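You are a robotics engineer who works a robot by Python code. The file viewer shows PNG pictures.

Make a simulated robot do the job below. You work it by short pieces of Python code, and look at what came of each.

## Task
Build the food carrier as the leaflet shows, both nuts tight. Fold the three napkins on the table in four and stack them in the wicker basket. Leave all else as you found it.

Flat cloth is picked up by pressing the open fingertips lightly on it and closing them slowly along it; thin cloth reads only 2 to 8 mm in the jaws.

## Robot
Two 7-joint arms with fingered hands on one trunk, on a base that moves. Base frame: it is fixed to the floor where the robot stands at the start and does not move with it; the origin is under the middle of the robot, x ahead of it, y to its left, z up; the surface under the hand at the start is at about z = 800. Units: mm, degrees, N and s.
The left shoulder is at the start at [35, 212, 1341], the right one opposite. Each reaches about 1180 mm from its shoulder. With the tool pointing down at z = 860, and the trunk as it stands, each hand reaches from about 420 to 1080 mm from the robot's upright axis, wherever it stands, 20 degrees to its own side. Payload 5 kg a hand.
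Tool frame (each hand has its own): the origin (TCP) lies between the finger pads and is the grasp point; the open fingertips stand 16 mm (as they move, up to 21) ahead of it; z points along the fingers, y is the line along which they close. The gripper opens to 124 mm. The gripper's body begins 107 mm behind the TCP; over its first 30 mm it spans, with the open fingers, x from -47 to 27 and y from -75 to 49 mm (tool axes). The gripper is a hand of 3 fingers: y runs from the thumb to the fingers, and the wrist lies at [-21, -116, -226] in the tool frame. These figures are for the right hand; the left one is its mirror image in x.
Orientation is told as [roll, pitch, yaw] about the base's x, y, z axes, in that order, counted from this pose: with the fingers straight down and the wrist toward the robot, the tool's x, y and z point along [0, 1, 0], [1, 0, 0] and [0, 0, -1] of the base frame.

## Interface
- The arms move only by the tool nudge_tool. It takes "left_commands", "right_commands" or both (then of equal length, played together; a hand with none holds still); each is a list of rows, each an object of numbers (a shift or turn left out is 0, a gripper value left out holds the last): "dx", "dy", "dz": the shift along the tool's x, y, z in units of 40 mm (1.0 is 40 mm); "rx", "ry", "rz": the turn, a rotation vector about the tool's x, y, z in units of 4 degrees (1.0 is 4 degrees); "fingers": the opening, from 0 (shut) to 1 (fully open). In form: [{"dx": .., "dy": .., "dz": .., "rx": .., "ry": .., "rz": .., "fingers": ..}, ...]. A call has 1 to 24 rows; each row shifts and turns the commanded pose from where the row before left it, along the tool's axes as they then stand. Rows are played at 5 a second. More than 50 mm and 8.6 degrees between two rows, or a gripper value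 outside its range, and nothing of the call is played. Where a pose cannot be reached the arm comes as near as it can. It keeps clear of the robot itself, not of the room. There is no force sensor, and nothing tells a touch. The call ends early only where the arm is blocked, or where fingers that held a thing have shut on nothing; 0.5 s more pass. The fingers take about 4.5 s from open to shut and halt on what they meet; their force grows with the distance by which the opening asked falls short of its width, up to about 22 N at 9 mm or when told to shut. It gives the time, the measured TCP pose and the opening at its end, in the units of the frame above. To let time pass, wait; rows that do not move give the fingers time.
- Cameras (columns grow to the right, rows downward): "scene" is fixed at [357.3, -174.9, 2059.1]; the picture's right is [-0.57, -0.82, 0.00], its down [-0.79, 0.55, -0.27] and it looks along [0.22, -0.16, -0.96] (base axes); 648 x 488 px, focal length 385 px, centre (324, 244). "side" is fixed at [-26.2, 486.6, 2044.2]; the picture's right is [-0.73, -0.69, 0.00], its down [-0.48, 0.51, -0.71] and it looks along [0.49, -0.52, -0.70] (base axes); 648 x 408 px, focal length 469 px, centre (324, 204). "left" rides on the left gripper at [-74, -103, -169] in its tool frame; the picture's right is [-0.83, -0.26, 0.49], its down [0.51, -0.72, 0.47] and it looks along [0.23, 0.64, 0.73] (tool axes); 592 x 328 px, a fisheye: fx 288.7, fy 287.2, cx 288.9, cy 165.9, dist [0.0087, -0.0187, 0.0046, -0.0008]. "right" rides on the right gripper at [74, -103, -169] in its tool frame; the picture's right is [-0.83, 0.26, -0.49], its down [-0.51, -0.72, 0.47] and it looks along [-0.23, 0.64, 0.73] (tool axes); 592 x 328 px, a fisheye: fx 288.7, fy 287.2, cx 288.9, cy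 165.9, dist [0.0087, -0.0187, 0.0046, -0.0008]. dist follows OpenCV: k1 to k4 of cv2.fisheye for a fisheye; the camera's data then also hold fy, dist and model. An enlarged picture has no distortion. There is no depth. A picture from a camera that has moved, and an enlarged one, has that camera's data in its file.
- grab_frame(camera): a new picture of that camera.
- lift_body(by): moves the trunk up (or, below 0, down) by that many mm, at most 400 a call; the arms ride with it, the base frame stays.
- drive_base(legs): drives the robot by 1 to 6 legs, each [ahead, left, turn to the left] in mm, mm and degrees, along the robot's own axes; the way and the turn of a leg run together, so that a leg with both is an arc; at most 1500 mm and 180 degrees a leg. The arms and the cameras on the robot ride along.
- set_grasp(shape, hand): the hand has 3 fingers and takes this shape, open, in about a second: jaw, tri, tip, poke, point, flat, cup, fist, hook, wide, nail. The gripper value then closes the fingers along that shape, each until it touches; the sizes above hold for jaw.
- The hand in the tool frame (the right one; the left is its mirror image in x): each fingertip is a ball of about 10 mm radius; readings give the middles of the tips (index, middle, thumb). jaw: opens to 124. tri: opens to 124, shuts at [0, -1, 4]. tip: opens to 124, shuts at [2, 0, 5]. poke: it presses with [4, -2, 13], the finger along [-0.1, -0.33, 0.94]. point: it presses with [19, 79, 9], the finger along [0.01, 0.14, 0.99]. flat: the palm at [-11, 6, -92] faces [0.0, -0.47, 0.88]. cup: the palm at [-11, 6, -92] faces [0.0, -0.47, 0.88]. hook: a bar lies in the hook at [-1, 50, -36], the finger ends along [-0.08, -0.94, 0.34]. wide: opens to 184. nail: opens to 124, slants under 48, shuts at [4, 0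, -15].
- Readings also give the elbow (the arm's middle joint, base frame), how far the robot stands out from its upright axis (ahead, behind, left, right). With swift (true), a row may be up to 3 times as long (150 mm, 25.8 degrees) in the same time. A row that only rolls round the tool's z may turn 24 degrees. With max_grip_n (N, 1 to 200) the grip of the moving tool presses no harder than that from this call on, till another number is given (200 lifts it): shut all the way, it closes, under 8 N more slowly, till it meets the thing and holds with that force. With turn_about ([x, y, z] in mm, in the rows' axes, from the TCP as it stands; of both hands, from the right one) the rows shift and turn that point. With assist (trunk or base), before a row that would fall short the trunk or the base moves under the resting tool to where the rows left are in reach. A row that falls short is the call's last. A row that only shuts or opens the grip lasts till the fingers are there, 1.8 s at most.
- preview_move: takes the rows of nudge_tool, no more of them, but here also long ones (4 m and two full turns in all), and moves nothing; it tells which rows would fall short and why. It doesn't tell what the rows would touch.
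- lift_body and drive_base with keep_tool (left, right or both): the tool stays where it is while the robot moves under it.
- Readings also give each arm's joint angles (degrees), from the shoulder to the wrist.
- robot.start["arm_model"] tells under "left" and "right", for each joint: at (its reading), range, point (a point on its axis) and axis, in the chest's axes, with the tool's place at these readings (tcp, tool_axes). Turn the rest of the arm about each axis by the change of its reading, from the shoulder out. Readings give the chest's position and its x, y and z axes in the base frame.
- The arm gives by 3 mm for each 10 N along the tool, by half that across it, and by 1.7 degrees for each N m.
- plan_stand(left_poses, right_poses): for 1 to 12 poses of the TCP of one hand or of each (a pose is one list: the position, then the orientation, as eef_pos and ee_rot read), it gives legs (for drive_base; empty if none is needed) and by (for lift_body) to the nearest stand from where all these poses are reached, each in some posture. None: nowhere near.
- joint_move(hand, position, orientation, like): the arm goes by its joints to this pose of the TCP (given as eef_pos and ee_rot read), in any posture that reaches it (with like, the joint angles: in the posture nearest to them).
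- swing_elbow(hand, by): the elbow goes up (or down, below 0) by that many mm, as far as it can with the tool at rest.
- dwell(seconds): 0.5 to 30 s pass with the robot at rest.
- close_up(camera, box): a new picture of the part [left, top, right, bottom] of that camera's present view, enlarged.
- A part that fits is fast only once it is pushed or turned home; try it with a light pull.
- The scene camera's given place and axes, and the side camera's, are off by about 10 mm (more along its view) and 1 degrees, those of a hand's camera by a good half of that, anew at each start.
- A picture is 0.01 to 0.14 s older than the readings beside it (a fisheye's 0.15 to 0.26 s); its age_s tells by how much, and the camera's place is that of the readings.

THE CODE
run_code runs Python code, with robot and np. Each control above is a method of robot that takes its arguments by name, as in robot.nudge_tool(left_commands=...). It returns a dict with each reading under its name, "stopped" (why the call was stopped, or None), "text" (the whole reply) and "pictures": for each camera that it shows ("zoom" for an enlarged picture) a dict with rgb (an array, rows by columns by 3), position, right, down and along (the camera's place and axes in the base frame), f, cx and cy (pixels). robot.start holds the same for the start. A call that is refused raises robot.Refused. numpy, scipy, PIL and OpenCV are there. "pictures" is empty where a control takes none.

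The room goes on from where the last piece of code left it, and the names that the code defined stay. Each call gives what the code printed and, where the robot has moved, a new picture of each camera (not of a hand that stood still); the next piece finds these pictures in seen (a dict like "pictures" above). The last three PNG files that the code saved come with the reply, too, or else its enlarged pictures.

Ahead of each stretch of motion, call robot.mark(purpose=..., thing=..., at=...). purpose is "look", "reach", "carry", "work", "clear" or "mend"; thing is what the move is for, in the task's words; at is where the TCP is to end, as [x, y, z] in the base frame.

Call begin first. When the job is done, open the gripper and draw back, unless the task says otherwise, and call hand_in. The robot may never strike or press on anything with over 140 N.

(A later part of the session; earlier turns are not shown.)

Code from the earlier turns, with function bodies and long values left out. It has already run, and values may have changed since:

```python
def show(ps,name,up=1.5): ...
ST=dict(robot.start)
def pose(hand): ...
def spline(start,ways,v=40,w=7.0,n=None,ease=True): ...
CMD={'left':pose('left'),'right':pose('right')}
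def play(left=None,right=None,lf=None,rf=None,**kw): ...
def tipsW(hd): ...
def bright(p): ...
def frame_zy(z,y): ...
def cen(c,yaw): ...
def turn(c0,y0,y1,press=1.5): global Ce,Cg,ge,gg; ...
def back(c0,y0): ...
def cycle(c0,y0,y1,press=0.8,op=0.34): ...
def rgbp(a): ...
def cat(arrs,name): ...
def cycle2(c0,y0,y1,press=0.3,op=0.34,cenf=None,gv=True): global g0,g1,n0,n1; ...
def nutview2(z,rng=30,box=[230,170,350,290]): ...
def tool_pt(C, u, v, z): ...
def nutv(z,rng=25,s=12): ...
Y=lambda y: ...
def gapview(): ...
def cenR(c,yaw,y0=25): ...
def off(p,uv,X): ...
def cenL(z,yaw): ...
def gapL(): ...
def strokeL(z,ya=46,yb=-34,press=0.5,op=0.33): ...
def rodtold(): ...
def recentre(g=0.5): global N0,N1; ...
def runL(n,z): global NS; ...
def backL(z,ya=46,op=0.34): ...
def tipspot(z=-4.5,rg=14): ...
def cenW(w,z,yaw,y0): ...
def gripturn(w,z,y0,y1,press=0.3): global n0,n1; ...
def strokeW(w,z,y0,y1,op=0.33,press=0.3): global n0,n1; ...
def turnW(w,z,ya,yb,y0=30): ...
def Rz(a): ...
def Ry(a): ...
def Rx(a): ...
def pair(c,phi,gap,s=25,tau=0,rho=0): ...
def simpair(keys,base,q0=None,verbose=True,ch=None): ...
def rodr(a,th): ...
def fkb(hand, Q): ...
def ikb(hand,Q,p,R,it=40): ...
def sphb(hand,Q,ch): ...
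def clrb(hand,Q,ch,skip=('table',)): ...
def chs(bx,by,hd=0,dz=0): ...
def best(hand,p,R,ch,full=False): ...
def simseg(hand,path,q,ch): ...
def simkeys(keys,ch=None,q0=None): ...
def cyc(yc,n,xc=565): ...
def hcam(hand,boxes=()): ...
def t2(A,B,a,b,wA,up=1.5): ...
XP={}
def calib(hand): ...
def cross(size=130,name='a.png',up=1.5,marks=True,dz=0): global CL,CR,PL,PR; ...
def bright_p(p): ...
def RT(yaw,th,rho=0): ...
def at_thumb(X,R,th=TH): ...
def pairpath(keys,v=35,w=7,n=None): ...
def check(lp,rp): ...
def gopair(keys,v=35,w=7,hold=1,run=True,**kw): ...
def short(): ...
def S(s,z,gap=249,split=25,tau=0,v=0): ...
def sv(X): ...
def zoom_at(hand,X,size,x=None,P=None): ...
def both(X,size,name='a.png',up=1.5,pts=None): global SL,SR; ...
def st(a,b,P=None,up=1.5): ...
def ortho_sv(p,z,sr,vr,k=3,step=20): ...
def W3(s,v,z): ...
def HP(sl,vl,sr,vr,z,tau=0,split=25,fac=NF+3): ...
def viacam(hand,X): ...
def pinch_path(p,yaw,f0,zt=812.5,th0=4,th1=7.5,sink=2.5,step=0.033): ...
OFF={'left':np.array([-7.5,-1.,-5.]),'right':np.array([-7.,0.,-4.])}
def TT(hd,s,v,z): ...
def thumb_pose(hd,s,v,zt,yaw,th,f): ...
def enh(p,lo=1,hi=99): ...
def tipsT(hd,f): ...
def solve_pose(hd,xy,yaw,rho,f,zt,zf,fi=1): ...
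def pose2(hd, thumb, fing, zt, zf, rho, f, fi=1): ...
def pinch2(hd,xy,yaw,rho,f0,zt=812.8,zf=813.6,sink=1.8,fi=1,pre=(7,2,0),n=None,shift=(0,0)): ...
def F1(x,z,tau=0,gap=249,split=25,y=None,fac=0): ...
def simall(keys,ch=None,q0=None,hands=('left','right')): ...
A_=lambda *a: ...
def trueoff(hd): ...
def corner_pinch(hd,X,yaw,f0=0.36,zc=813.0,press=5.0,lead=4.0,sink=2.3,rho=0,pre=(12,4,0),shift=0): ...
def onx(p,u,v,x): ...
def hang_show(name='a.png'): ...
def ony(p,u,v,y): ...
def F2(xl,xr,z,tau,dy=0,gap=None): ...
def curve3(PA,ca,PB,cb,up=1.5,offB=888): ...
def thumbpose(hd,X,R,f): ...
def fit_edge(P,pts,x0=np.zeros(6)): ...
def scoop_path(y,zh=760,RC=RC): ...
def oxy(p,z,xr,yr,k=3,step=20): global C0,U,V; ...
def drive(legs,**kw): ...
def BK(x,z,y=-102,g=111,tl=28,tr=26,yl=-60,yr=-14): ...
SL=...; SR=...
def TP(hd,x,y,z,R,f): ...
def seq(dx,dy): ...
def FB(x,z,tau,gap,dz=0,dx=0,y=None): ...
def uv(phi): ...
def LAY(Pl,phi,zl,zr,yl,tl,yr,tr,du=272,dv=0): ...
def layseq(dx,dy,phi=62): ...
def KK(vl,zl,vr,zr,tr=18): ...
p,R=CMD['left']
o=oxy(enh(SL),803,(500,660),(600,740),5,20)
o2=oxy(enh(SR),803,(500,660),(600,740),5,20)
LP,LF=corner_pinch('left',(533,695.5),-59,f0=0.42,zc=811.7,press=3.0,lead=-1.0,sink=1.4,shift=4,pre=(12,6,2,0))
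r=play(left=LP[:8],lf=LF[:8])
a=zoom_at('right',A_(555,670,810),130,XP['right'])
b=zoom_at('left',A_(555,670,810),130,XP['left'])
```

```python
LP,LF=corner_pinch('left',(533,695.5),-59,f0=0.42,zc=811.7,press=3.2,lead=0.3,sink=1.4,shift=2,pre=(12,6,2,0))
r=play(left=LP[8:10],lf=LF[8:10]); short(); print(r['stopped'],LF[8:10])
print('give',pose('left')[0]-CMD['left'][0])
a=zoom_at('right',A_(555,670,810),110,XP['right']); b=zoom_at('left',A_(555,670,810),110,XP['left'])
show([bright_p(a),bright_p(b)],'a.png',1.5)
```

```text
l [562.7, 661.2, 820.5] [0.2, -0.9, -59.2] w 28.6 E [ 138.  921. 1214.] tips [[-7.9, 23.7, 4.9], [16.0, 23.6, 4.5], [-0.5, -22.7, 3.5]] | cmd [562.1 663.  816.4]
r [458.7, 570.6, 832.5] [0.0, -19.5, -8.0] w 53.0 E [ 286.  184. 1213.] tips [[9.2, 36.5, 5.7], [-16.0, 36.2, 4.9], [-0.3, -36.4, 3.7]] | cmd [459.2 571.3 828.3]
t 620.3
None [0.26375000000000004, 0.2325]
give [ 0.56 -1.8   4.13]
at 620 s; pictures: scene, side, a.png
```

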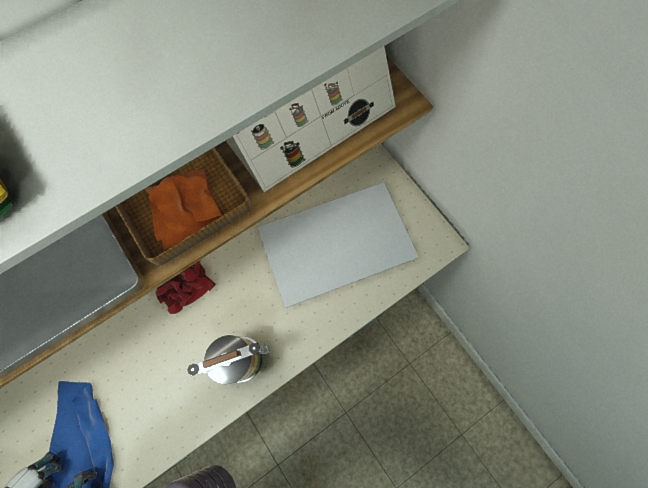

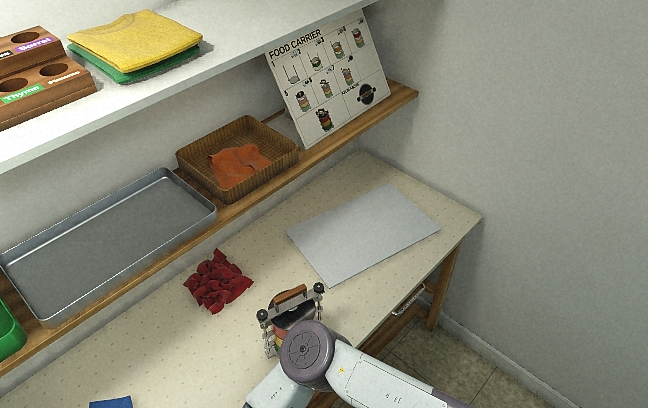

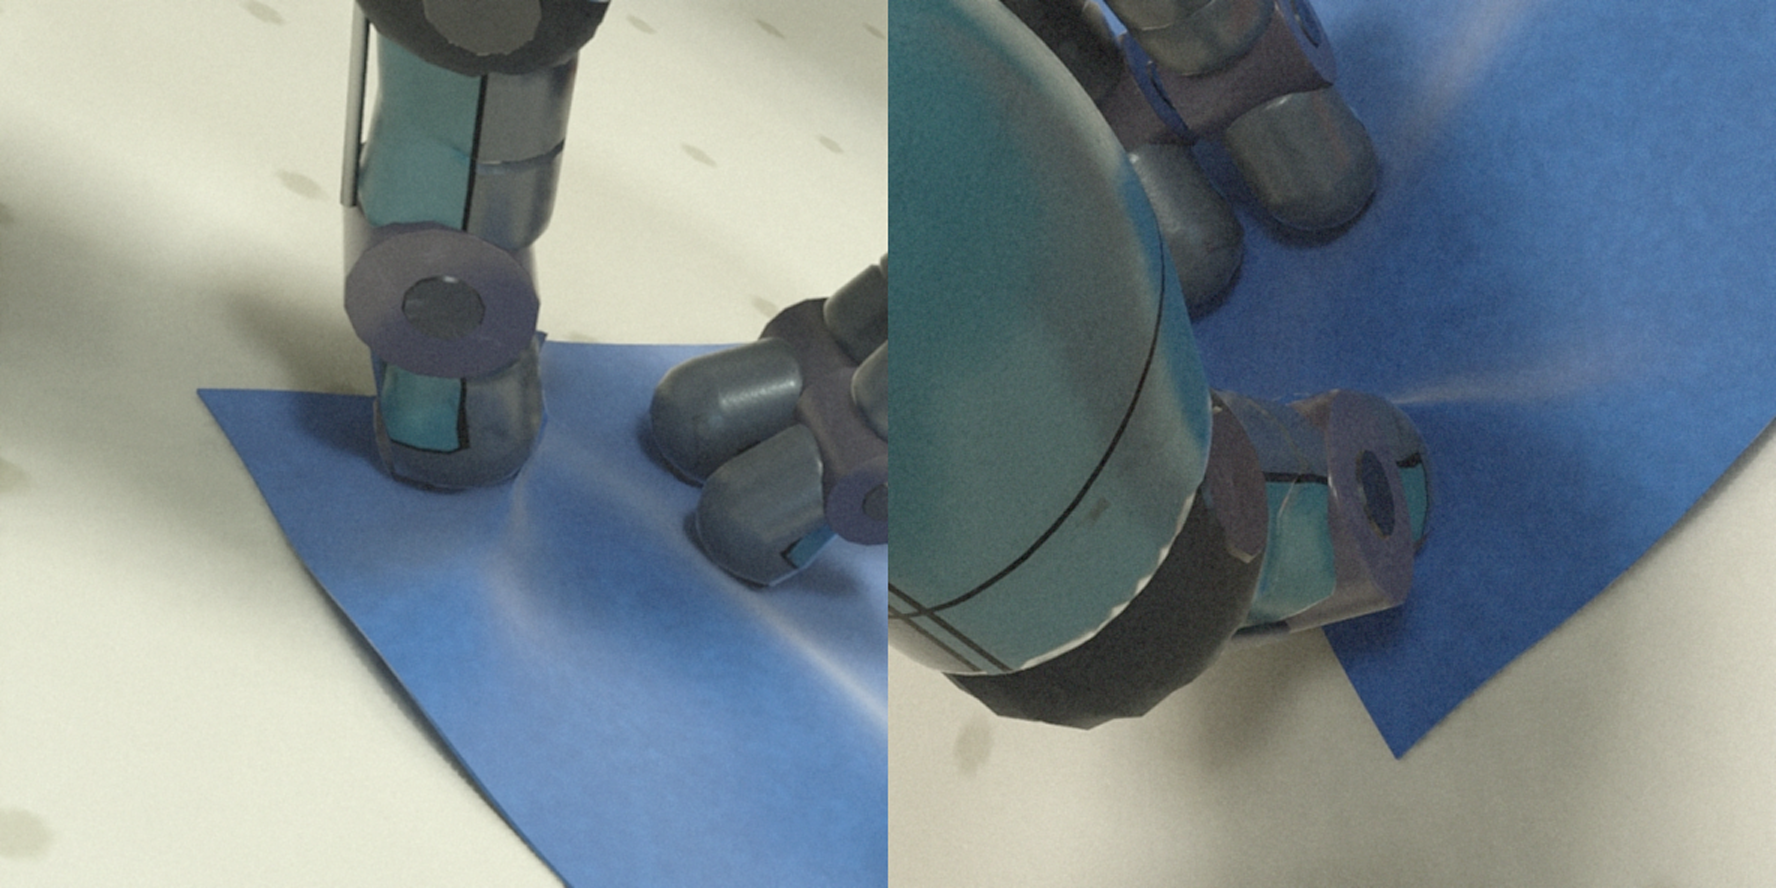

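```python
up=A_(0,0,0.8)
r=play(left=[(p+up,R) for p,R in LP[10:12]]+[(LP[11][0]+up,LP[11][1])],lf=[0.2,0.168,0.135]); short(); print(r['stopped'])
print('give',pose('left')[0]-CMD['left'][0])
a=zoom_at('right',A_(555,670,810),110,XP['right']); b=zoom_at('left',A_(555,670,810),110,XP['left'])
show([bright_p(a),bright_p(b)],'a.png',1.5)
```

```text
l [562.3, 662.4, 817.7] [0.0, -1.5, -59.2] w 17.3 E [ 136.  921. 1211.] tips [[-9.5, 11.6, 1.6], [15.9, 13.7, 1.3], [-0.8, -3.4, -1.8]] | cmd [562.4 662.6 816.8]
r [459.0, 571.1, 832.8] [0.0, -19.5, -8.0] w 53.0 E [ 286.  184. 1213.] tips [[9.2, 36.5, 5.7], [-16.0, 36.2, 4.9], [-0.3, -36.4, 3.7]] | cmd [459.2 571.3 828.3]
t 621.4
None
give [-0.1  -0.17  0.87]
at 622 s; pictures: scene, left, side, a.png
```

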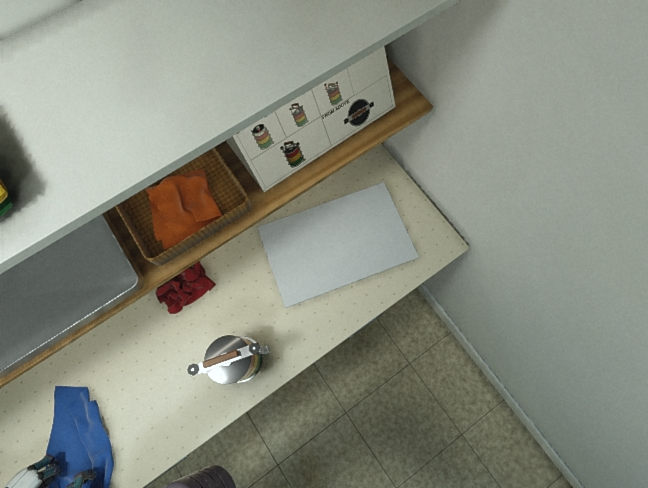

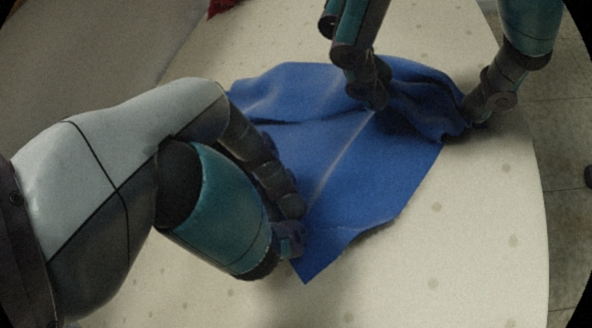

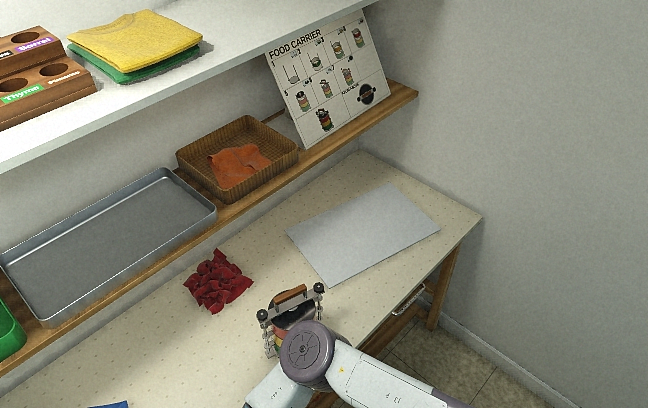

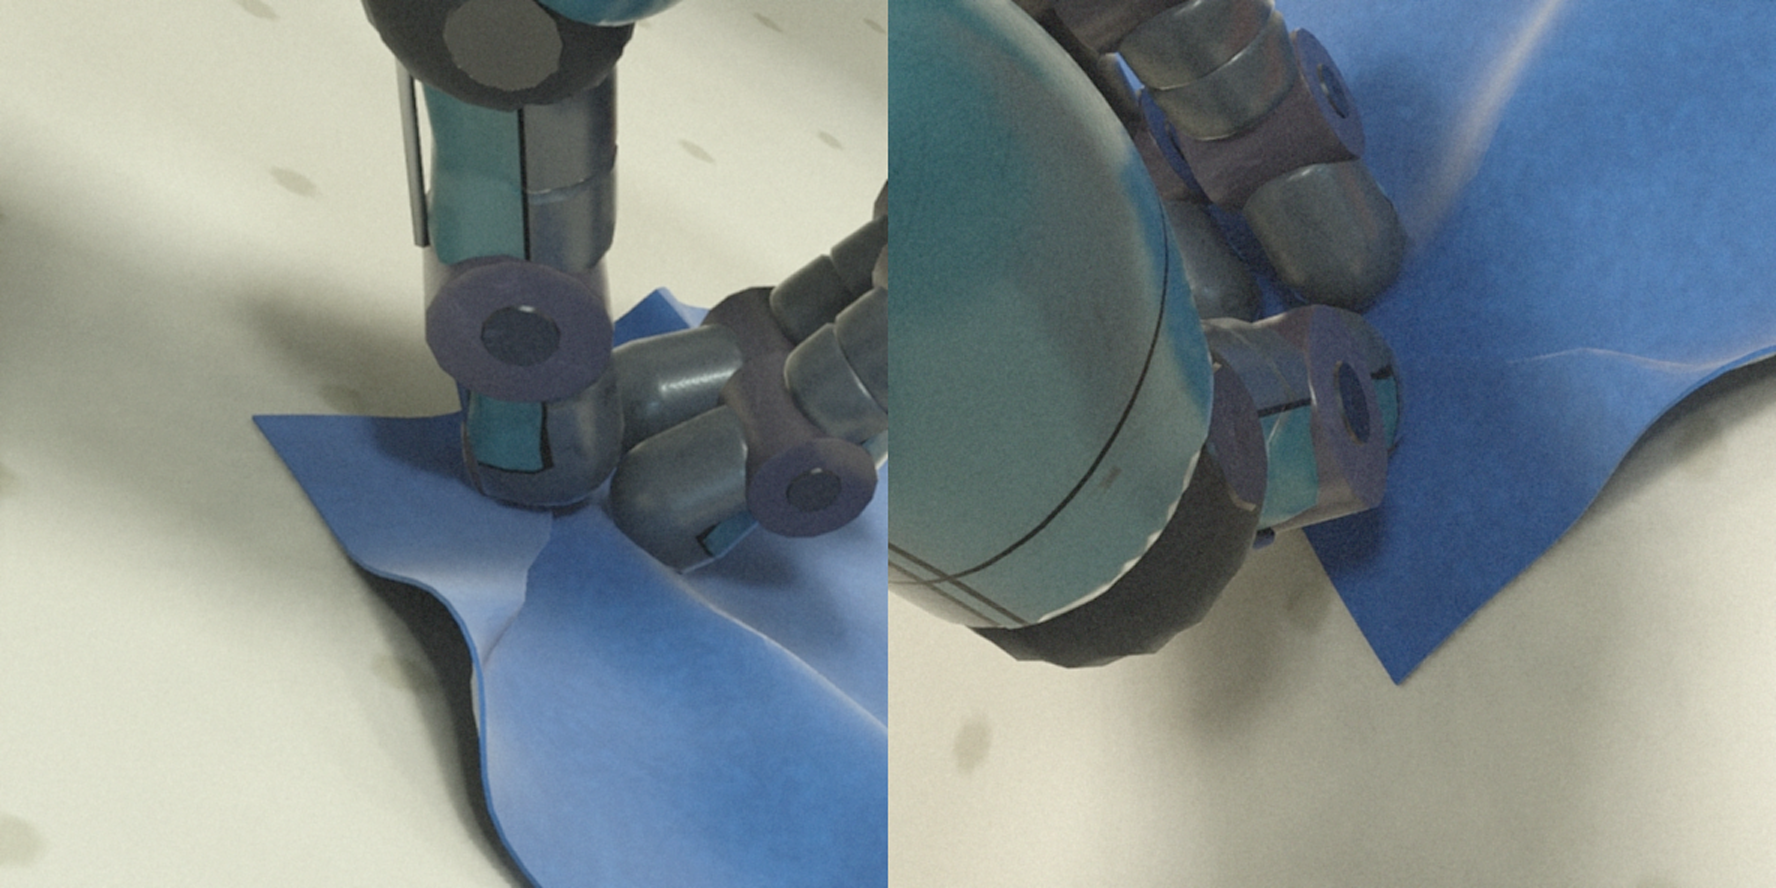

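```python
p,R=CMD['left']
r=play(left=[(p+A_(0,0,10),R),(p+A_(0,0,22),R),(p+A_(0,0,28),R),(p+A_(0,0,28),R)],lf=[None,0.40,None,None]); short()
both(A_(560,665,805),130)
o=oxy(enh(SL),805,(500,640),(600,740),5,20); o2=oxy(enh(SR),805,(500,640),(600,740),5,20)
cat([o,o2],'b.png'); print((tipsW('left')+OFF['left']).round(1))
```

```text
l [562.8, 661.9, 844.8] [0.0, -1.5, -59.2] w 48.6 E [ 135.  928. 1228.] tips [[-8.8, 33.7, 5.1], [16.4, 34.0, 5.0], [0.0, -35.9, 4.0]] | cmd [562.4 662.6 844.8]
r [458.7, 571.0, 832.7] [0.0, -19.4, -7.9] w 52.7 E [ 286.  184. 1213.] tips [[9.2, 36.5, 5.7], [-16.0, 36.2, 4.9], [-0.3, -36.4, 3.7]] | cmd [459.2 571.3 828.3]
t 624.1
[[563.2 627.9 836.4]
 [585.  640.5 836.5]
 [535.1 692.2 835.6]]
at 624 s; pictures: scene, left, side, a.png, b.png
```

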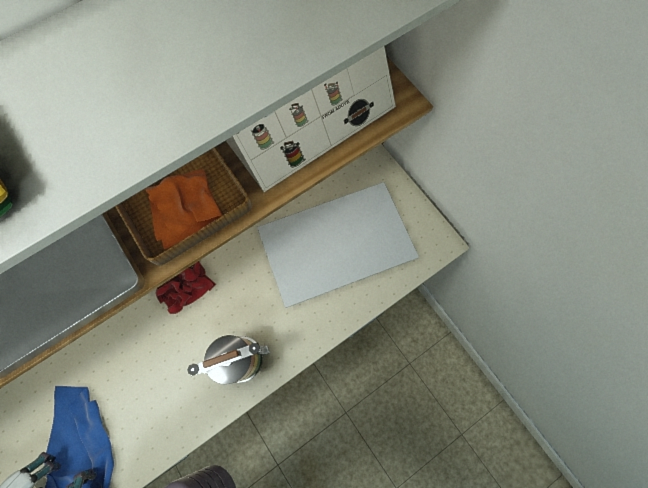

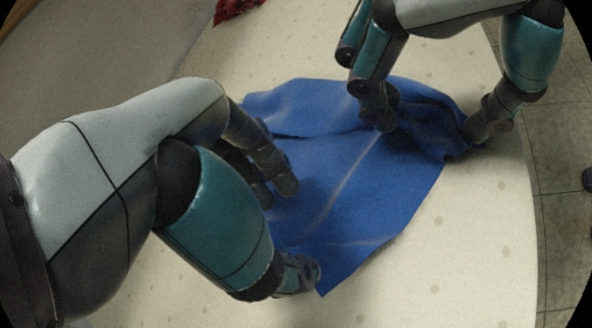

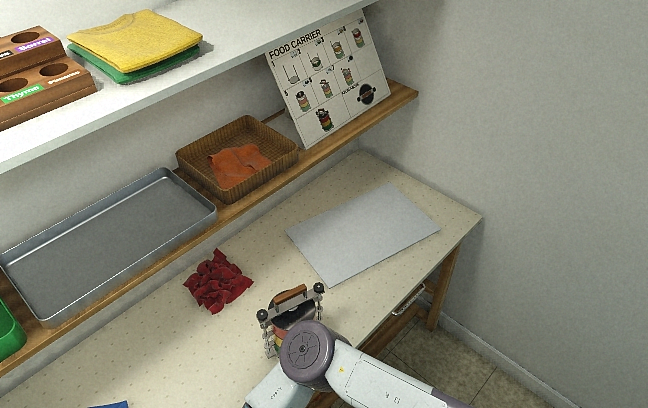

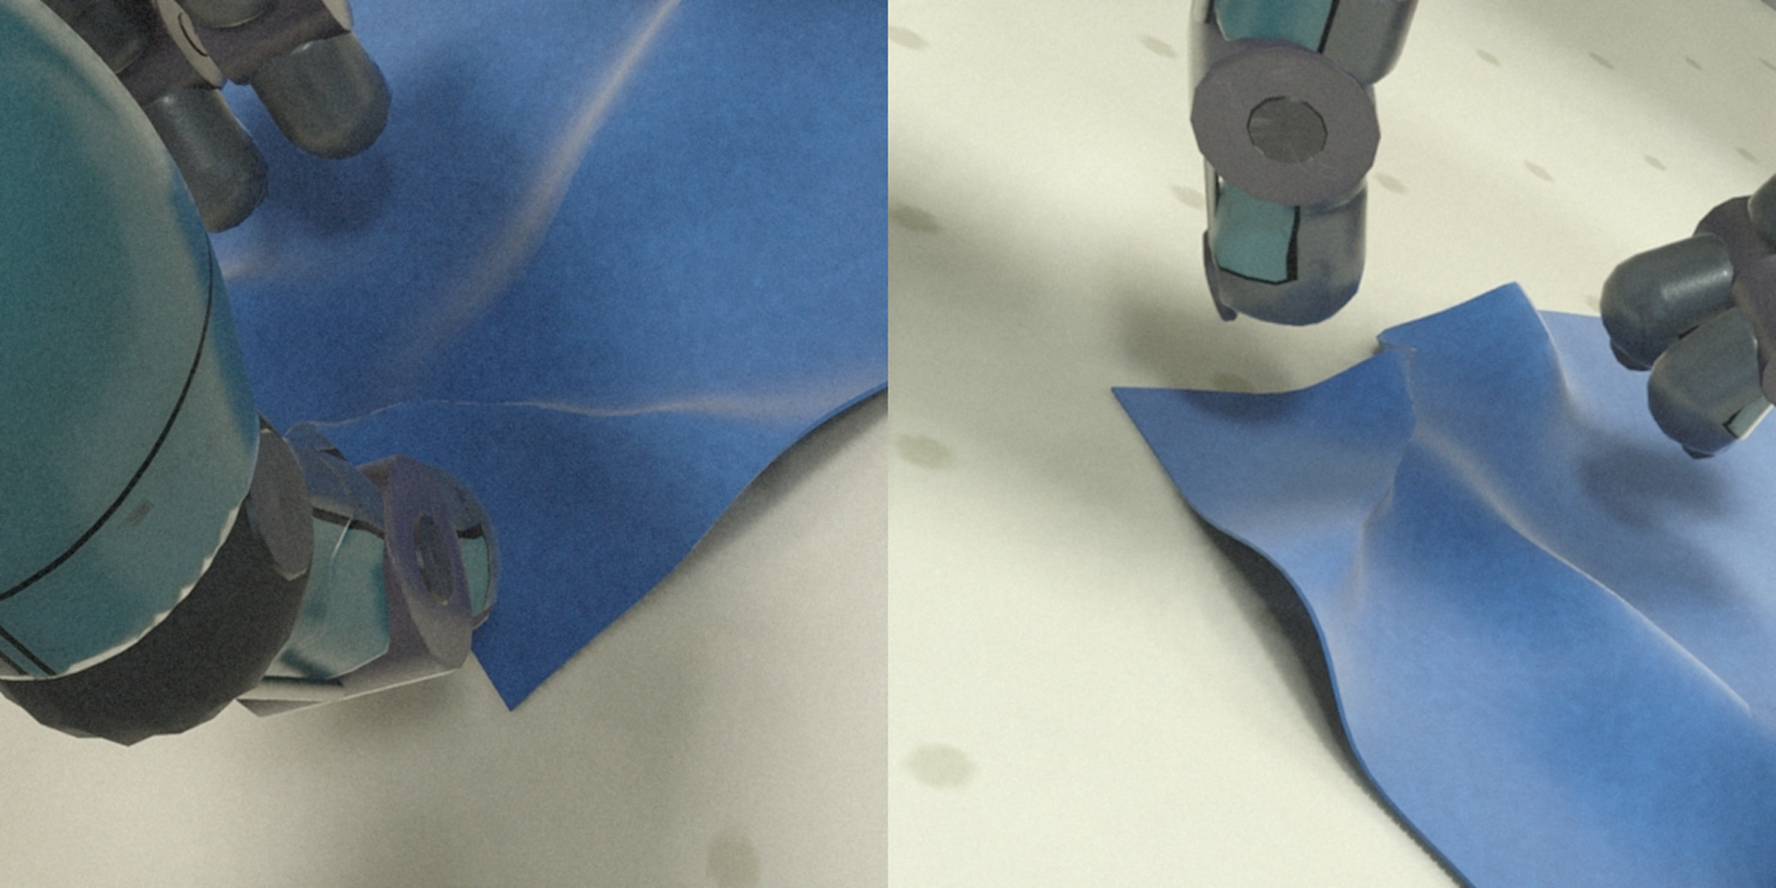

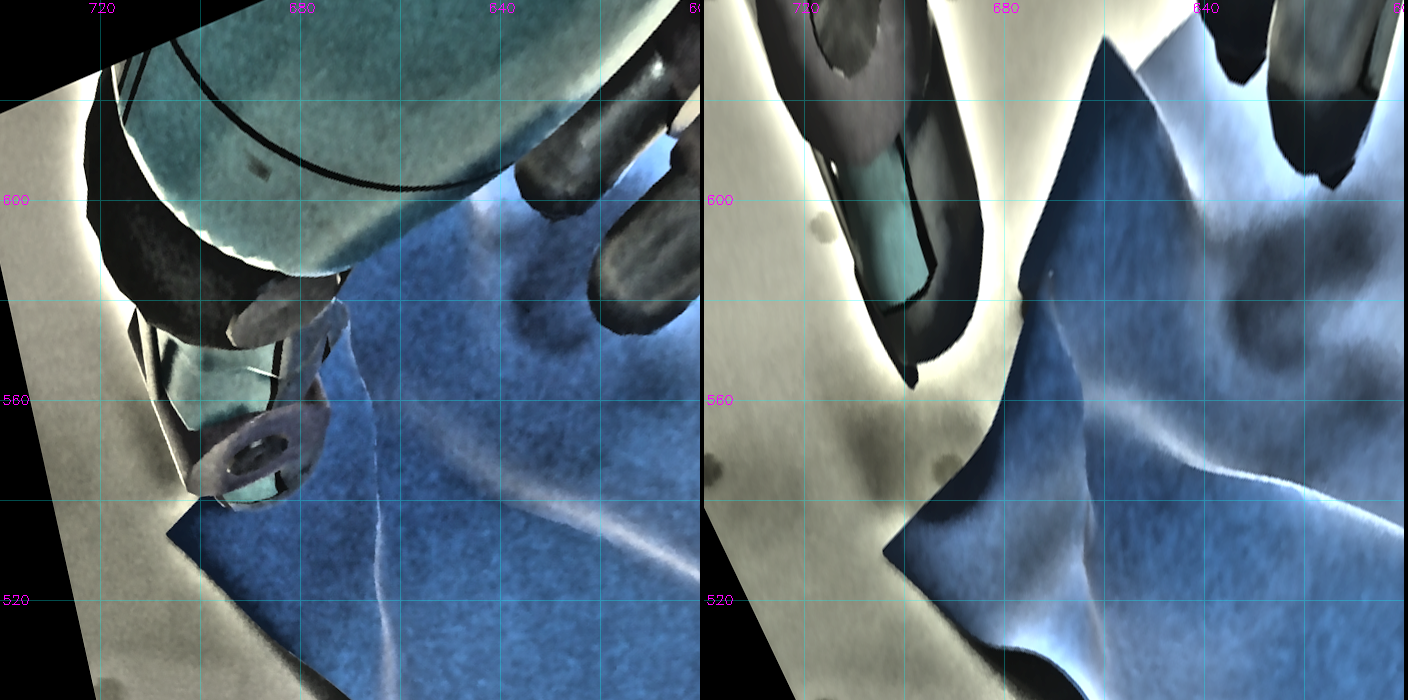

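```python
st((415,402),(1415,432)); st((512,710),(1112,388)); st((620,412),(1365,530))
calib('left'); print(trueoff('left'), pose('left')[0]-CMD['left'][0])
for yw in (-68,-76):
    LP,LF=corner_pinch('left',(533.5,693.5),yw,f0=0.42,zc=811.7,press=3.0,lead=0.3,sink=1.4,shift=3,pre=(14,6,2,0))
    lp=spline(CMD['left'],[LP[0]],w=6); check(lp+LP,None); print((tipsT('left',.42)@LP[3][1].T+LP[3][0]+OFF['left']).round(1))
```

```text
[556.4 664.8 806.4] sv [ 34.6 108.5 806.4] [1.1, 1.1]
[535.  705.8 801.1] sv [  3.3 142.5 801.1] [0.7, 0.7]
[521.4 664.4 808.1] sv [  0.8  99.  808.1] [0.9, 0.9]
left pnp [-1.8 -2.2 -4.7  0.2  0.3 -0.5] 21 0.54
[-8.71 -0.7  -4.97] [ 0.4  -0.67 -0.03]
L err   0 clr  154 shelf   @2/16 mg  46 j5 q [82, 48, -90, 70, 118, -45, -65] E [145, 910, 1207]
[[552.9 622.8 809. ]
 [575.8 631.5 809. ]
 [533.5 693.5 808.7]]
L err   0 clr  144 shelf   @3/17 mg  43 j5 q [82, 46, -89, 67, 120, -51, -74] E [151, 902, 1202]
[[542.9 620.8 809. ]
 [566.8 626.3 809. ]
 [533.5 693.5 808.7]]
at 624 s; pictures: scene, side
```

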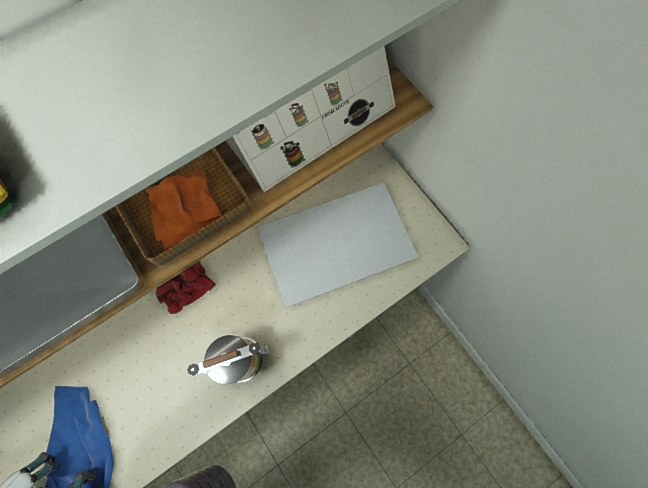

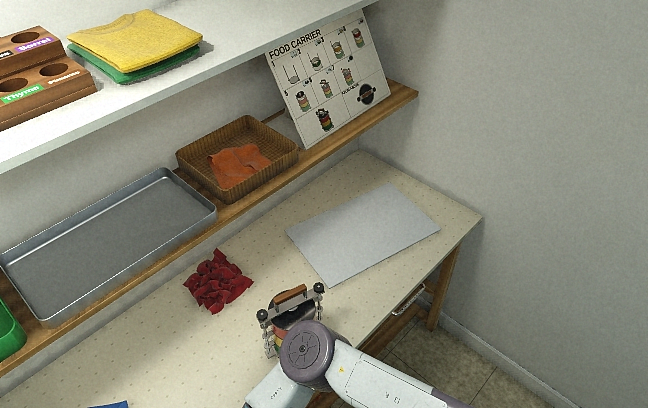

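```python
OFF['left']=trueoff('left')
LP,LF=corner_pinch('left',(534.5,694),-73,f0=0.40,zc=811.7,press=2.7,lead=0.8,sink=1.2,shift=5,pre=(18,12,6,2,0))
r=play(left=LP[:5]+[LP[4]]); print('give',pose('left')[0]-CMD['left'][0], ST['left_fingertips'])
r=play(left=LP[5:9],lf=LF[5:9]); short(); print(r['stopped'],LF[5:9])
print('give',pose('left')[0]-CMD['left'][0])
a=zoom_at('right',A_(545,665,810),110,XP['right']); b=zoom_at('left',A_(545,665,810),110,XP['left'])
show([bright_p(a),bright_p(b)],'a.png',1.5)
```

```text
Traceback (most recent call last):
  File "code288", line 3, in <module>
    r=play(left=LP[:5]+[LP[4]]); print('give',pose('left')[0]-CMD['left'][0], ST['left_fingertips'])
  File "code18", line 26, in play
    r=upd(robot.nudge_tool(**a,**kw))
          ~~~~~~~~~~~~~~~~^^^^^^^^^^
Refused: row 1 steps farther than a row can; nothing moved
at 624 s; pictures: scene, side
```

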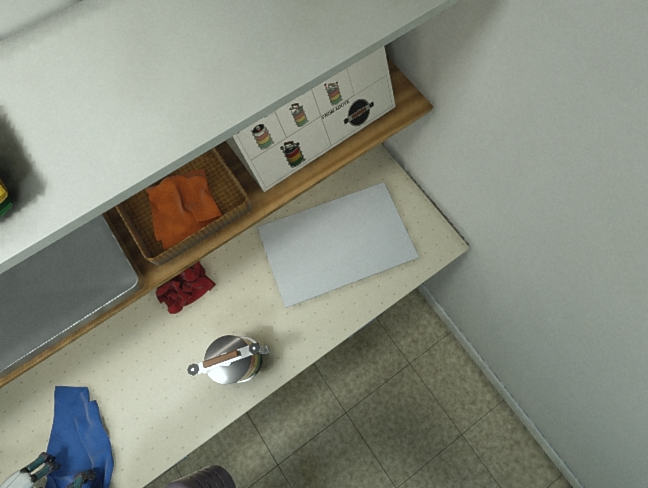

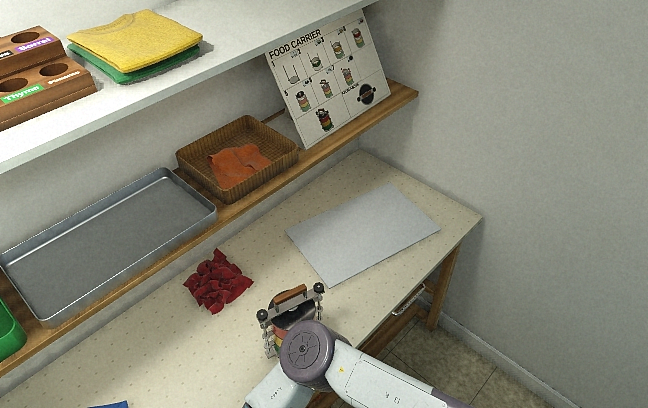

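```python
r=play(left=spline(CMD['left'],[LP[0]],w=7,ease=False)+LP[1:5]+[LP[4]]); print('give',pose('left')[0]-CMD['left'][0], ST['left_fingertips'])
r=play(left=LP[5:9],lf=LF[5:9]); short(); print(r['stopped'],LF[5:9])
print('give',pose('left')[0]-CMD['left'][0])
a=zoom_at('right',A_(545,665,810),110,XP['right']); b=zoom_at('left',A_(545,665,810),110,XP['left'])
show([bright_p(a),bright_p(b)],'a.png',1.5)
```

```text
give [0.26 0.21 1.87] [[-8.8, 33.7, 5.1], [16.4, 34.0, 5.0], [0.0, -35.9, 4.0]]
l [554.9, 658.4, 818.3] [0.2, -1.2, -72.7] w 24.1 E [ 146.  907. 1200.] tips [[-8.1, 15.3, 2.6], [15.8, 20.8, 3.1], [-2.2, -10.5, -0.5]] | cmd [554.5 657.9 818.2]
r [458.9, 571.1, 832.6] [0.0, -19.4, -8.0] w 53.0 E [ 286.  184. 1213.] tips [[9.2, 36.5, 5.7], [-16.0, 36.2, 4.9], [-0.1, -37.6, 4.1]] | cmd [459.2 571.3 828.3]
t 627.2
None [0.36714285714285716, 0.3342857142857143, 0.30142857142857143, 0.26857142857142857]
give [0.43 0.54 0.06]
at 627 s; pictures: scene, left, side, a.png
```

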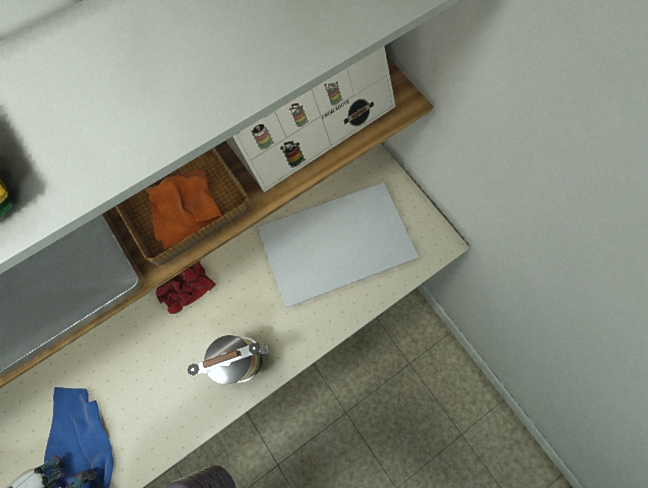

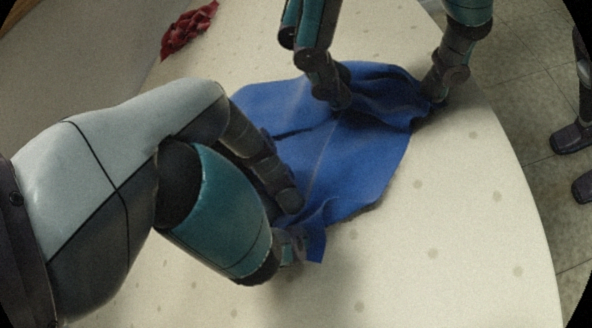

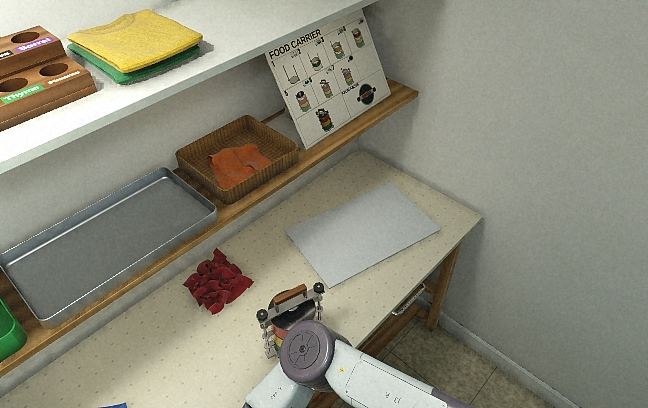

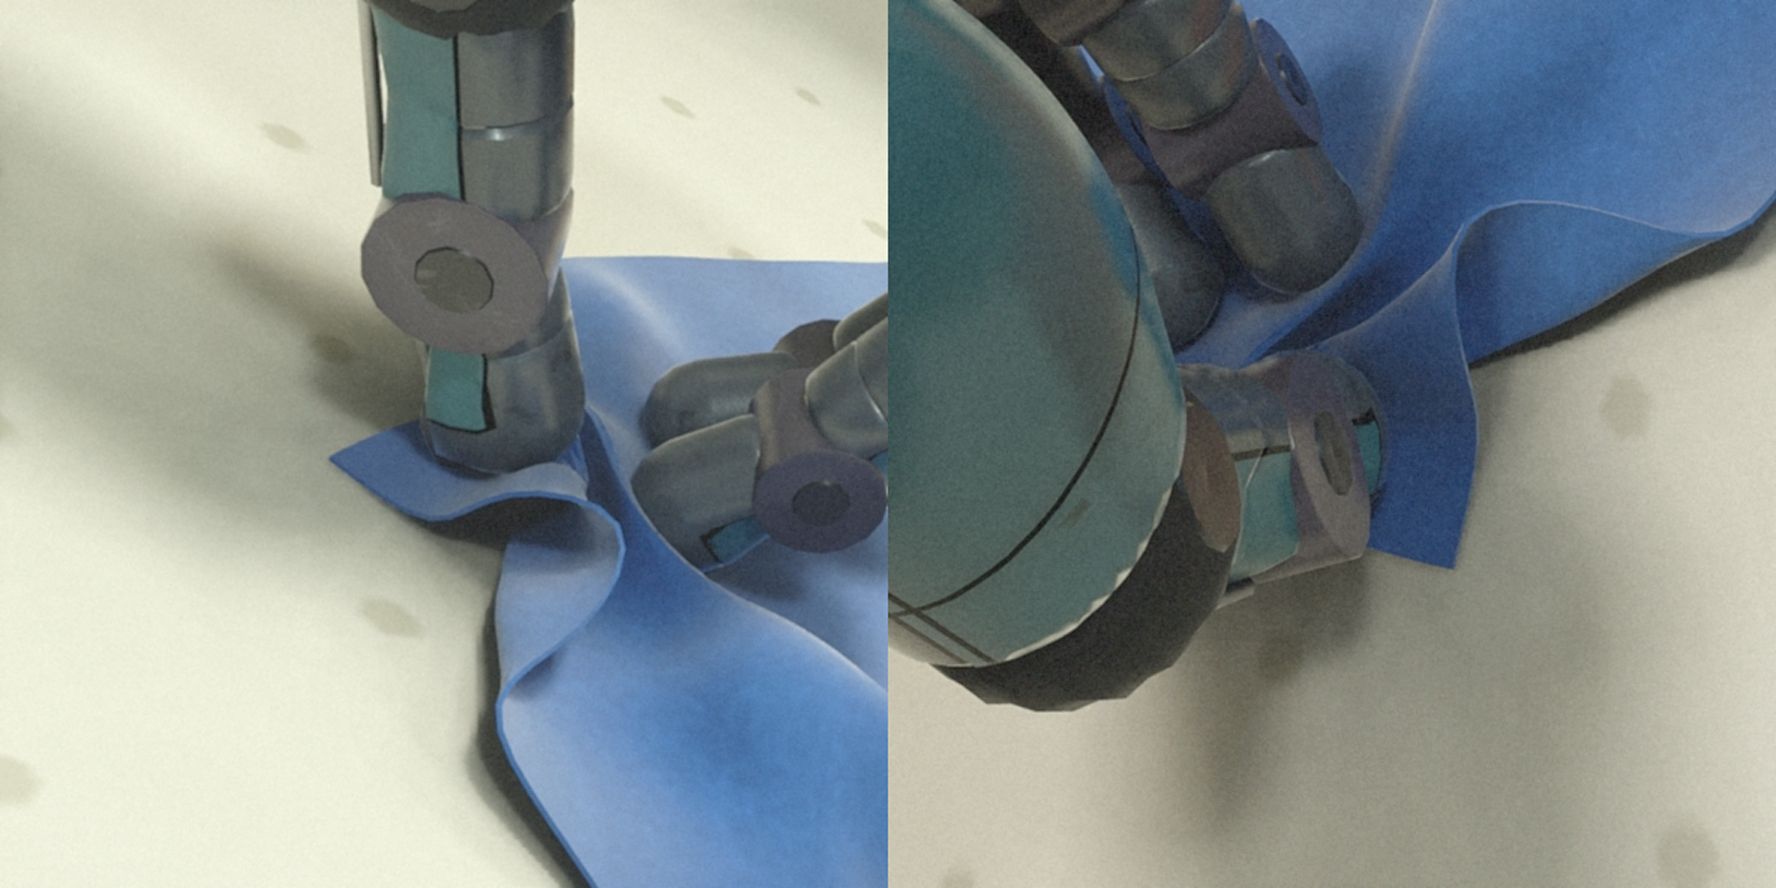

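```python
dn=A_(0,0,-0.6)
r=play(left=[(p+dn,R) for p,R in LP[9:]]+[(LP[-1][0]+dn,LP[-1][1])]*4,lf=LF[9:]); short(); print(r['stopped'],LF[9:])
print('give',pose('left')[0]-CMD['left'][0])
a=zoom_at('right',A_(545,665,810),110,XP['right']); b=zoom_at('left',A_(545,665,810),110,XP['left'])
show([bright_p(a),bright_p(b)],'a.png',1.5)
```

```text
l [555.1, 656.3, 821.2] [0.3, -1.9, -73.2] w 0.0 E [ 148.  907. 1204.] tips [[-8.6, -0.4, 4.1], [16.9, 4.6, 6.2], [2.4, -7.0, 4.4]] | cmd [555.1 655.8 817.1]
r [458.6, 570.9, 832.5] [0.0, -19.6, -8.0] w 53.0 E [ 286.  184. 1213.] tips [[9.2, 36.5, 5.7], [-16.0, 36.2, 4.9], [-0.5, -36.8, 3.2]] | cmd [459.2 571.3 828.3]
t 631.0
None [0.23571428571428574, 0.20285714285714287, 0.17, 0.0]
give [0.   0.49 4.07]
at 632 s; pictures: scene, left, side, a.png
```

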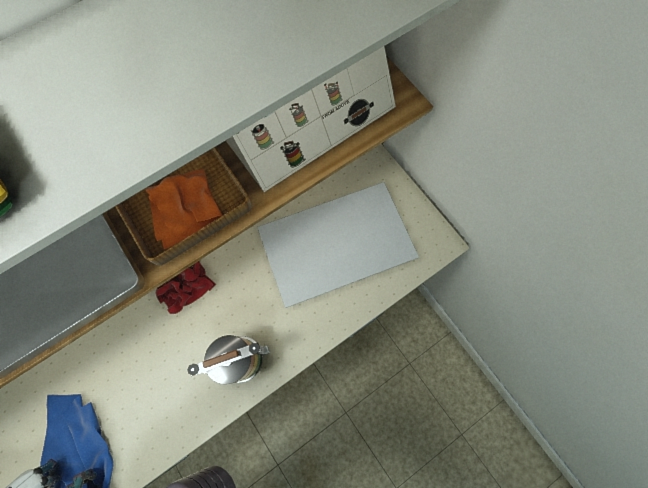

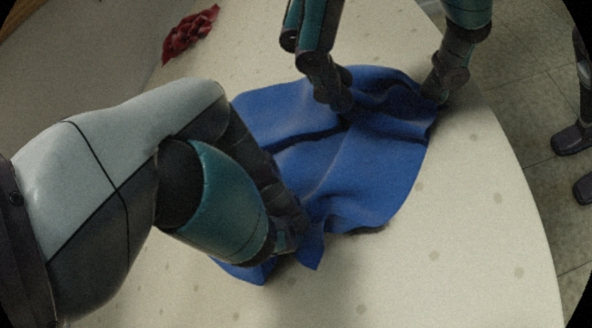

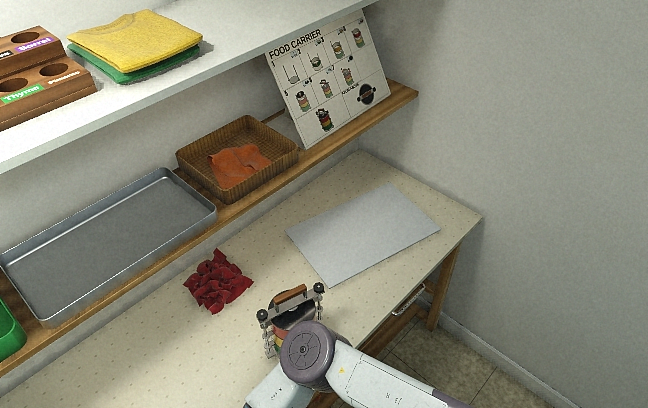

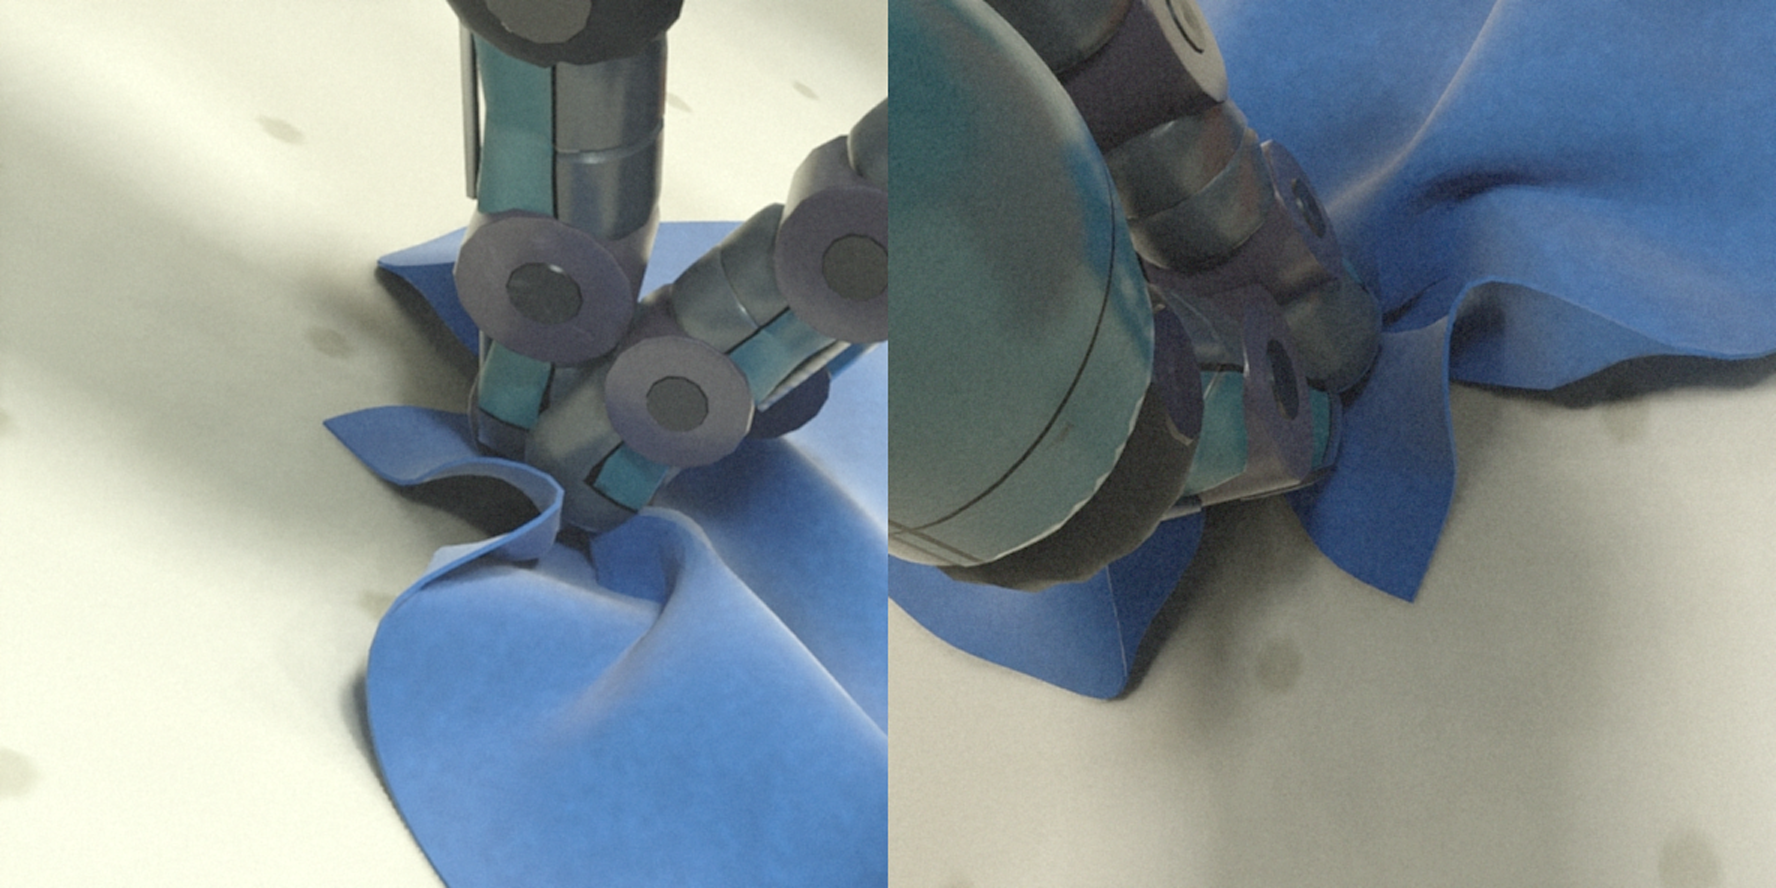

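```python
p,R=CMD['left']
r=play(left=[(p+A_(0,0,9),R),(p+A_(0,0,18),R),(p+A_(0,2,28),R)]); short(); print(r['stopped'])
a=zoom_at('right',A_(545,665,815),130,XP['right']); b=zoom_at('left',A_(545,665,815),130,XP['left'])
show([bright_p(a),bright_p(b)],'a.png',1.5)
```

```text
l [555.4, 658.0, 844.9] [0.2, -1.9, -73.2] w 0.0 E [ 144.  915. 1214.] tips [[-7.8, -1.6, 3.0], [16.4, 5.7, 5.6], [5.1, -7.5, 2.9]] | cmd [555.1 657.8 845.1]
r [459.0, 571.1, 832.6] [0.0, -19.5, -8.0] w 53.4 E [ 286.  184. 1213.] tips [[9.2, 36.5, 5.7], [-16.0, 36.2, 4.9], [-0.5, -36.8, 3.2]] | cmd [459.2 571.3 828.3]
t 632.7
None
at 633 s; pictures: scene, left, side, a.png
```

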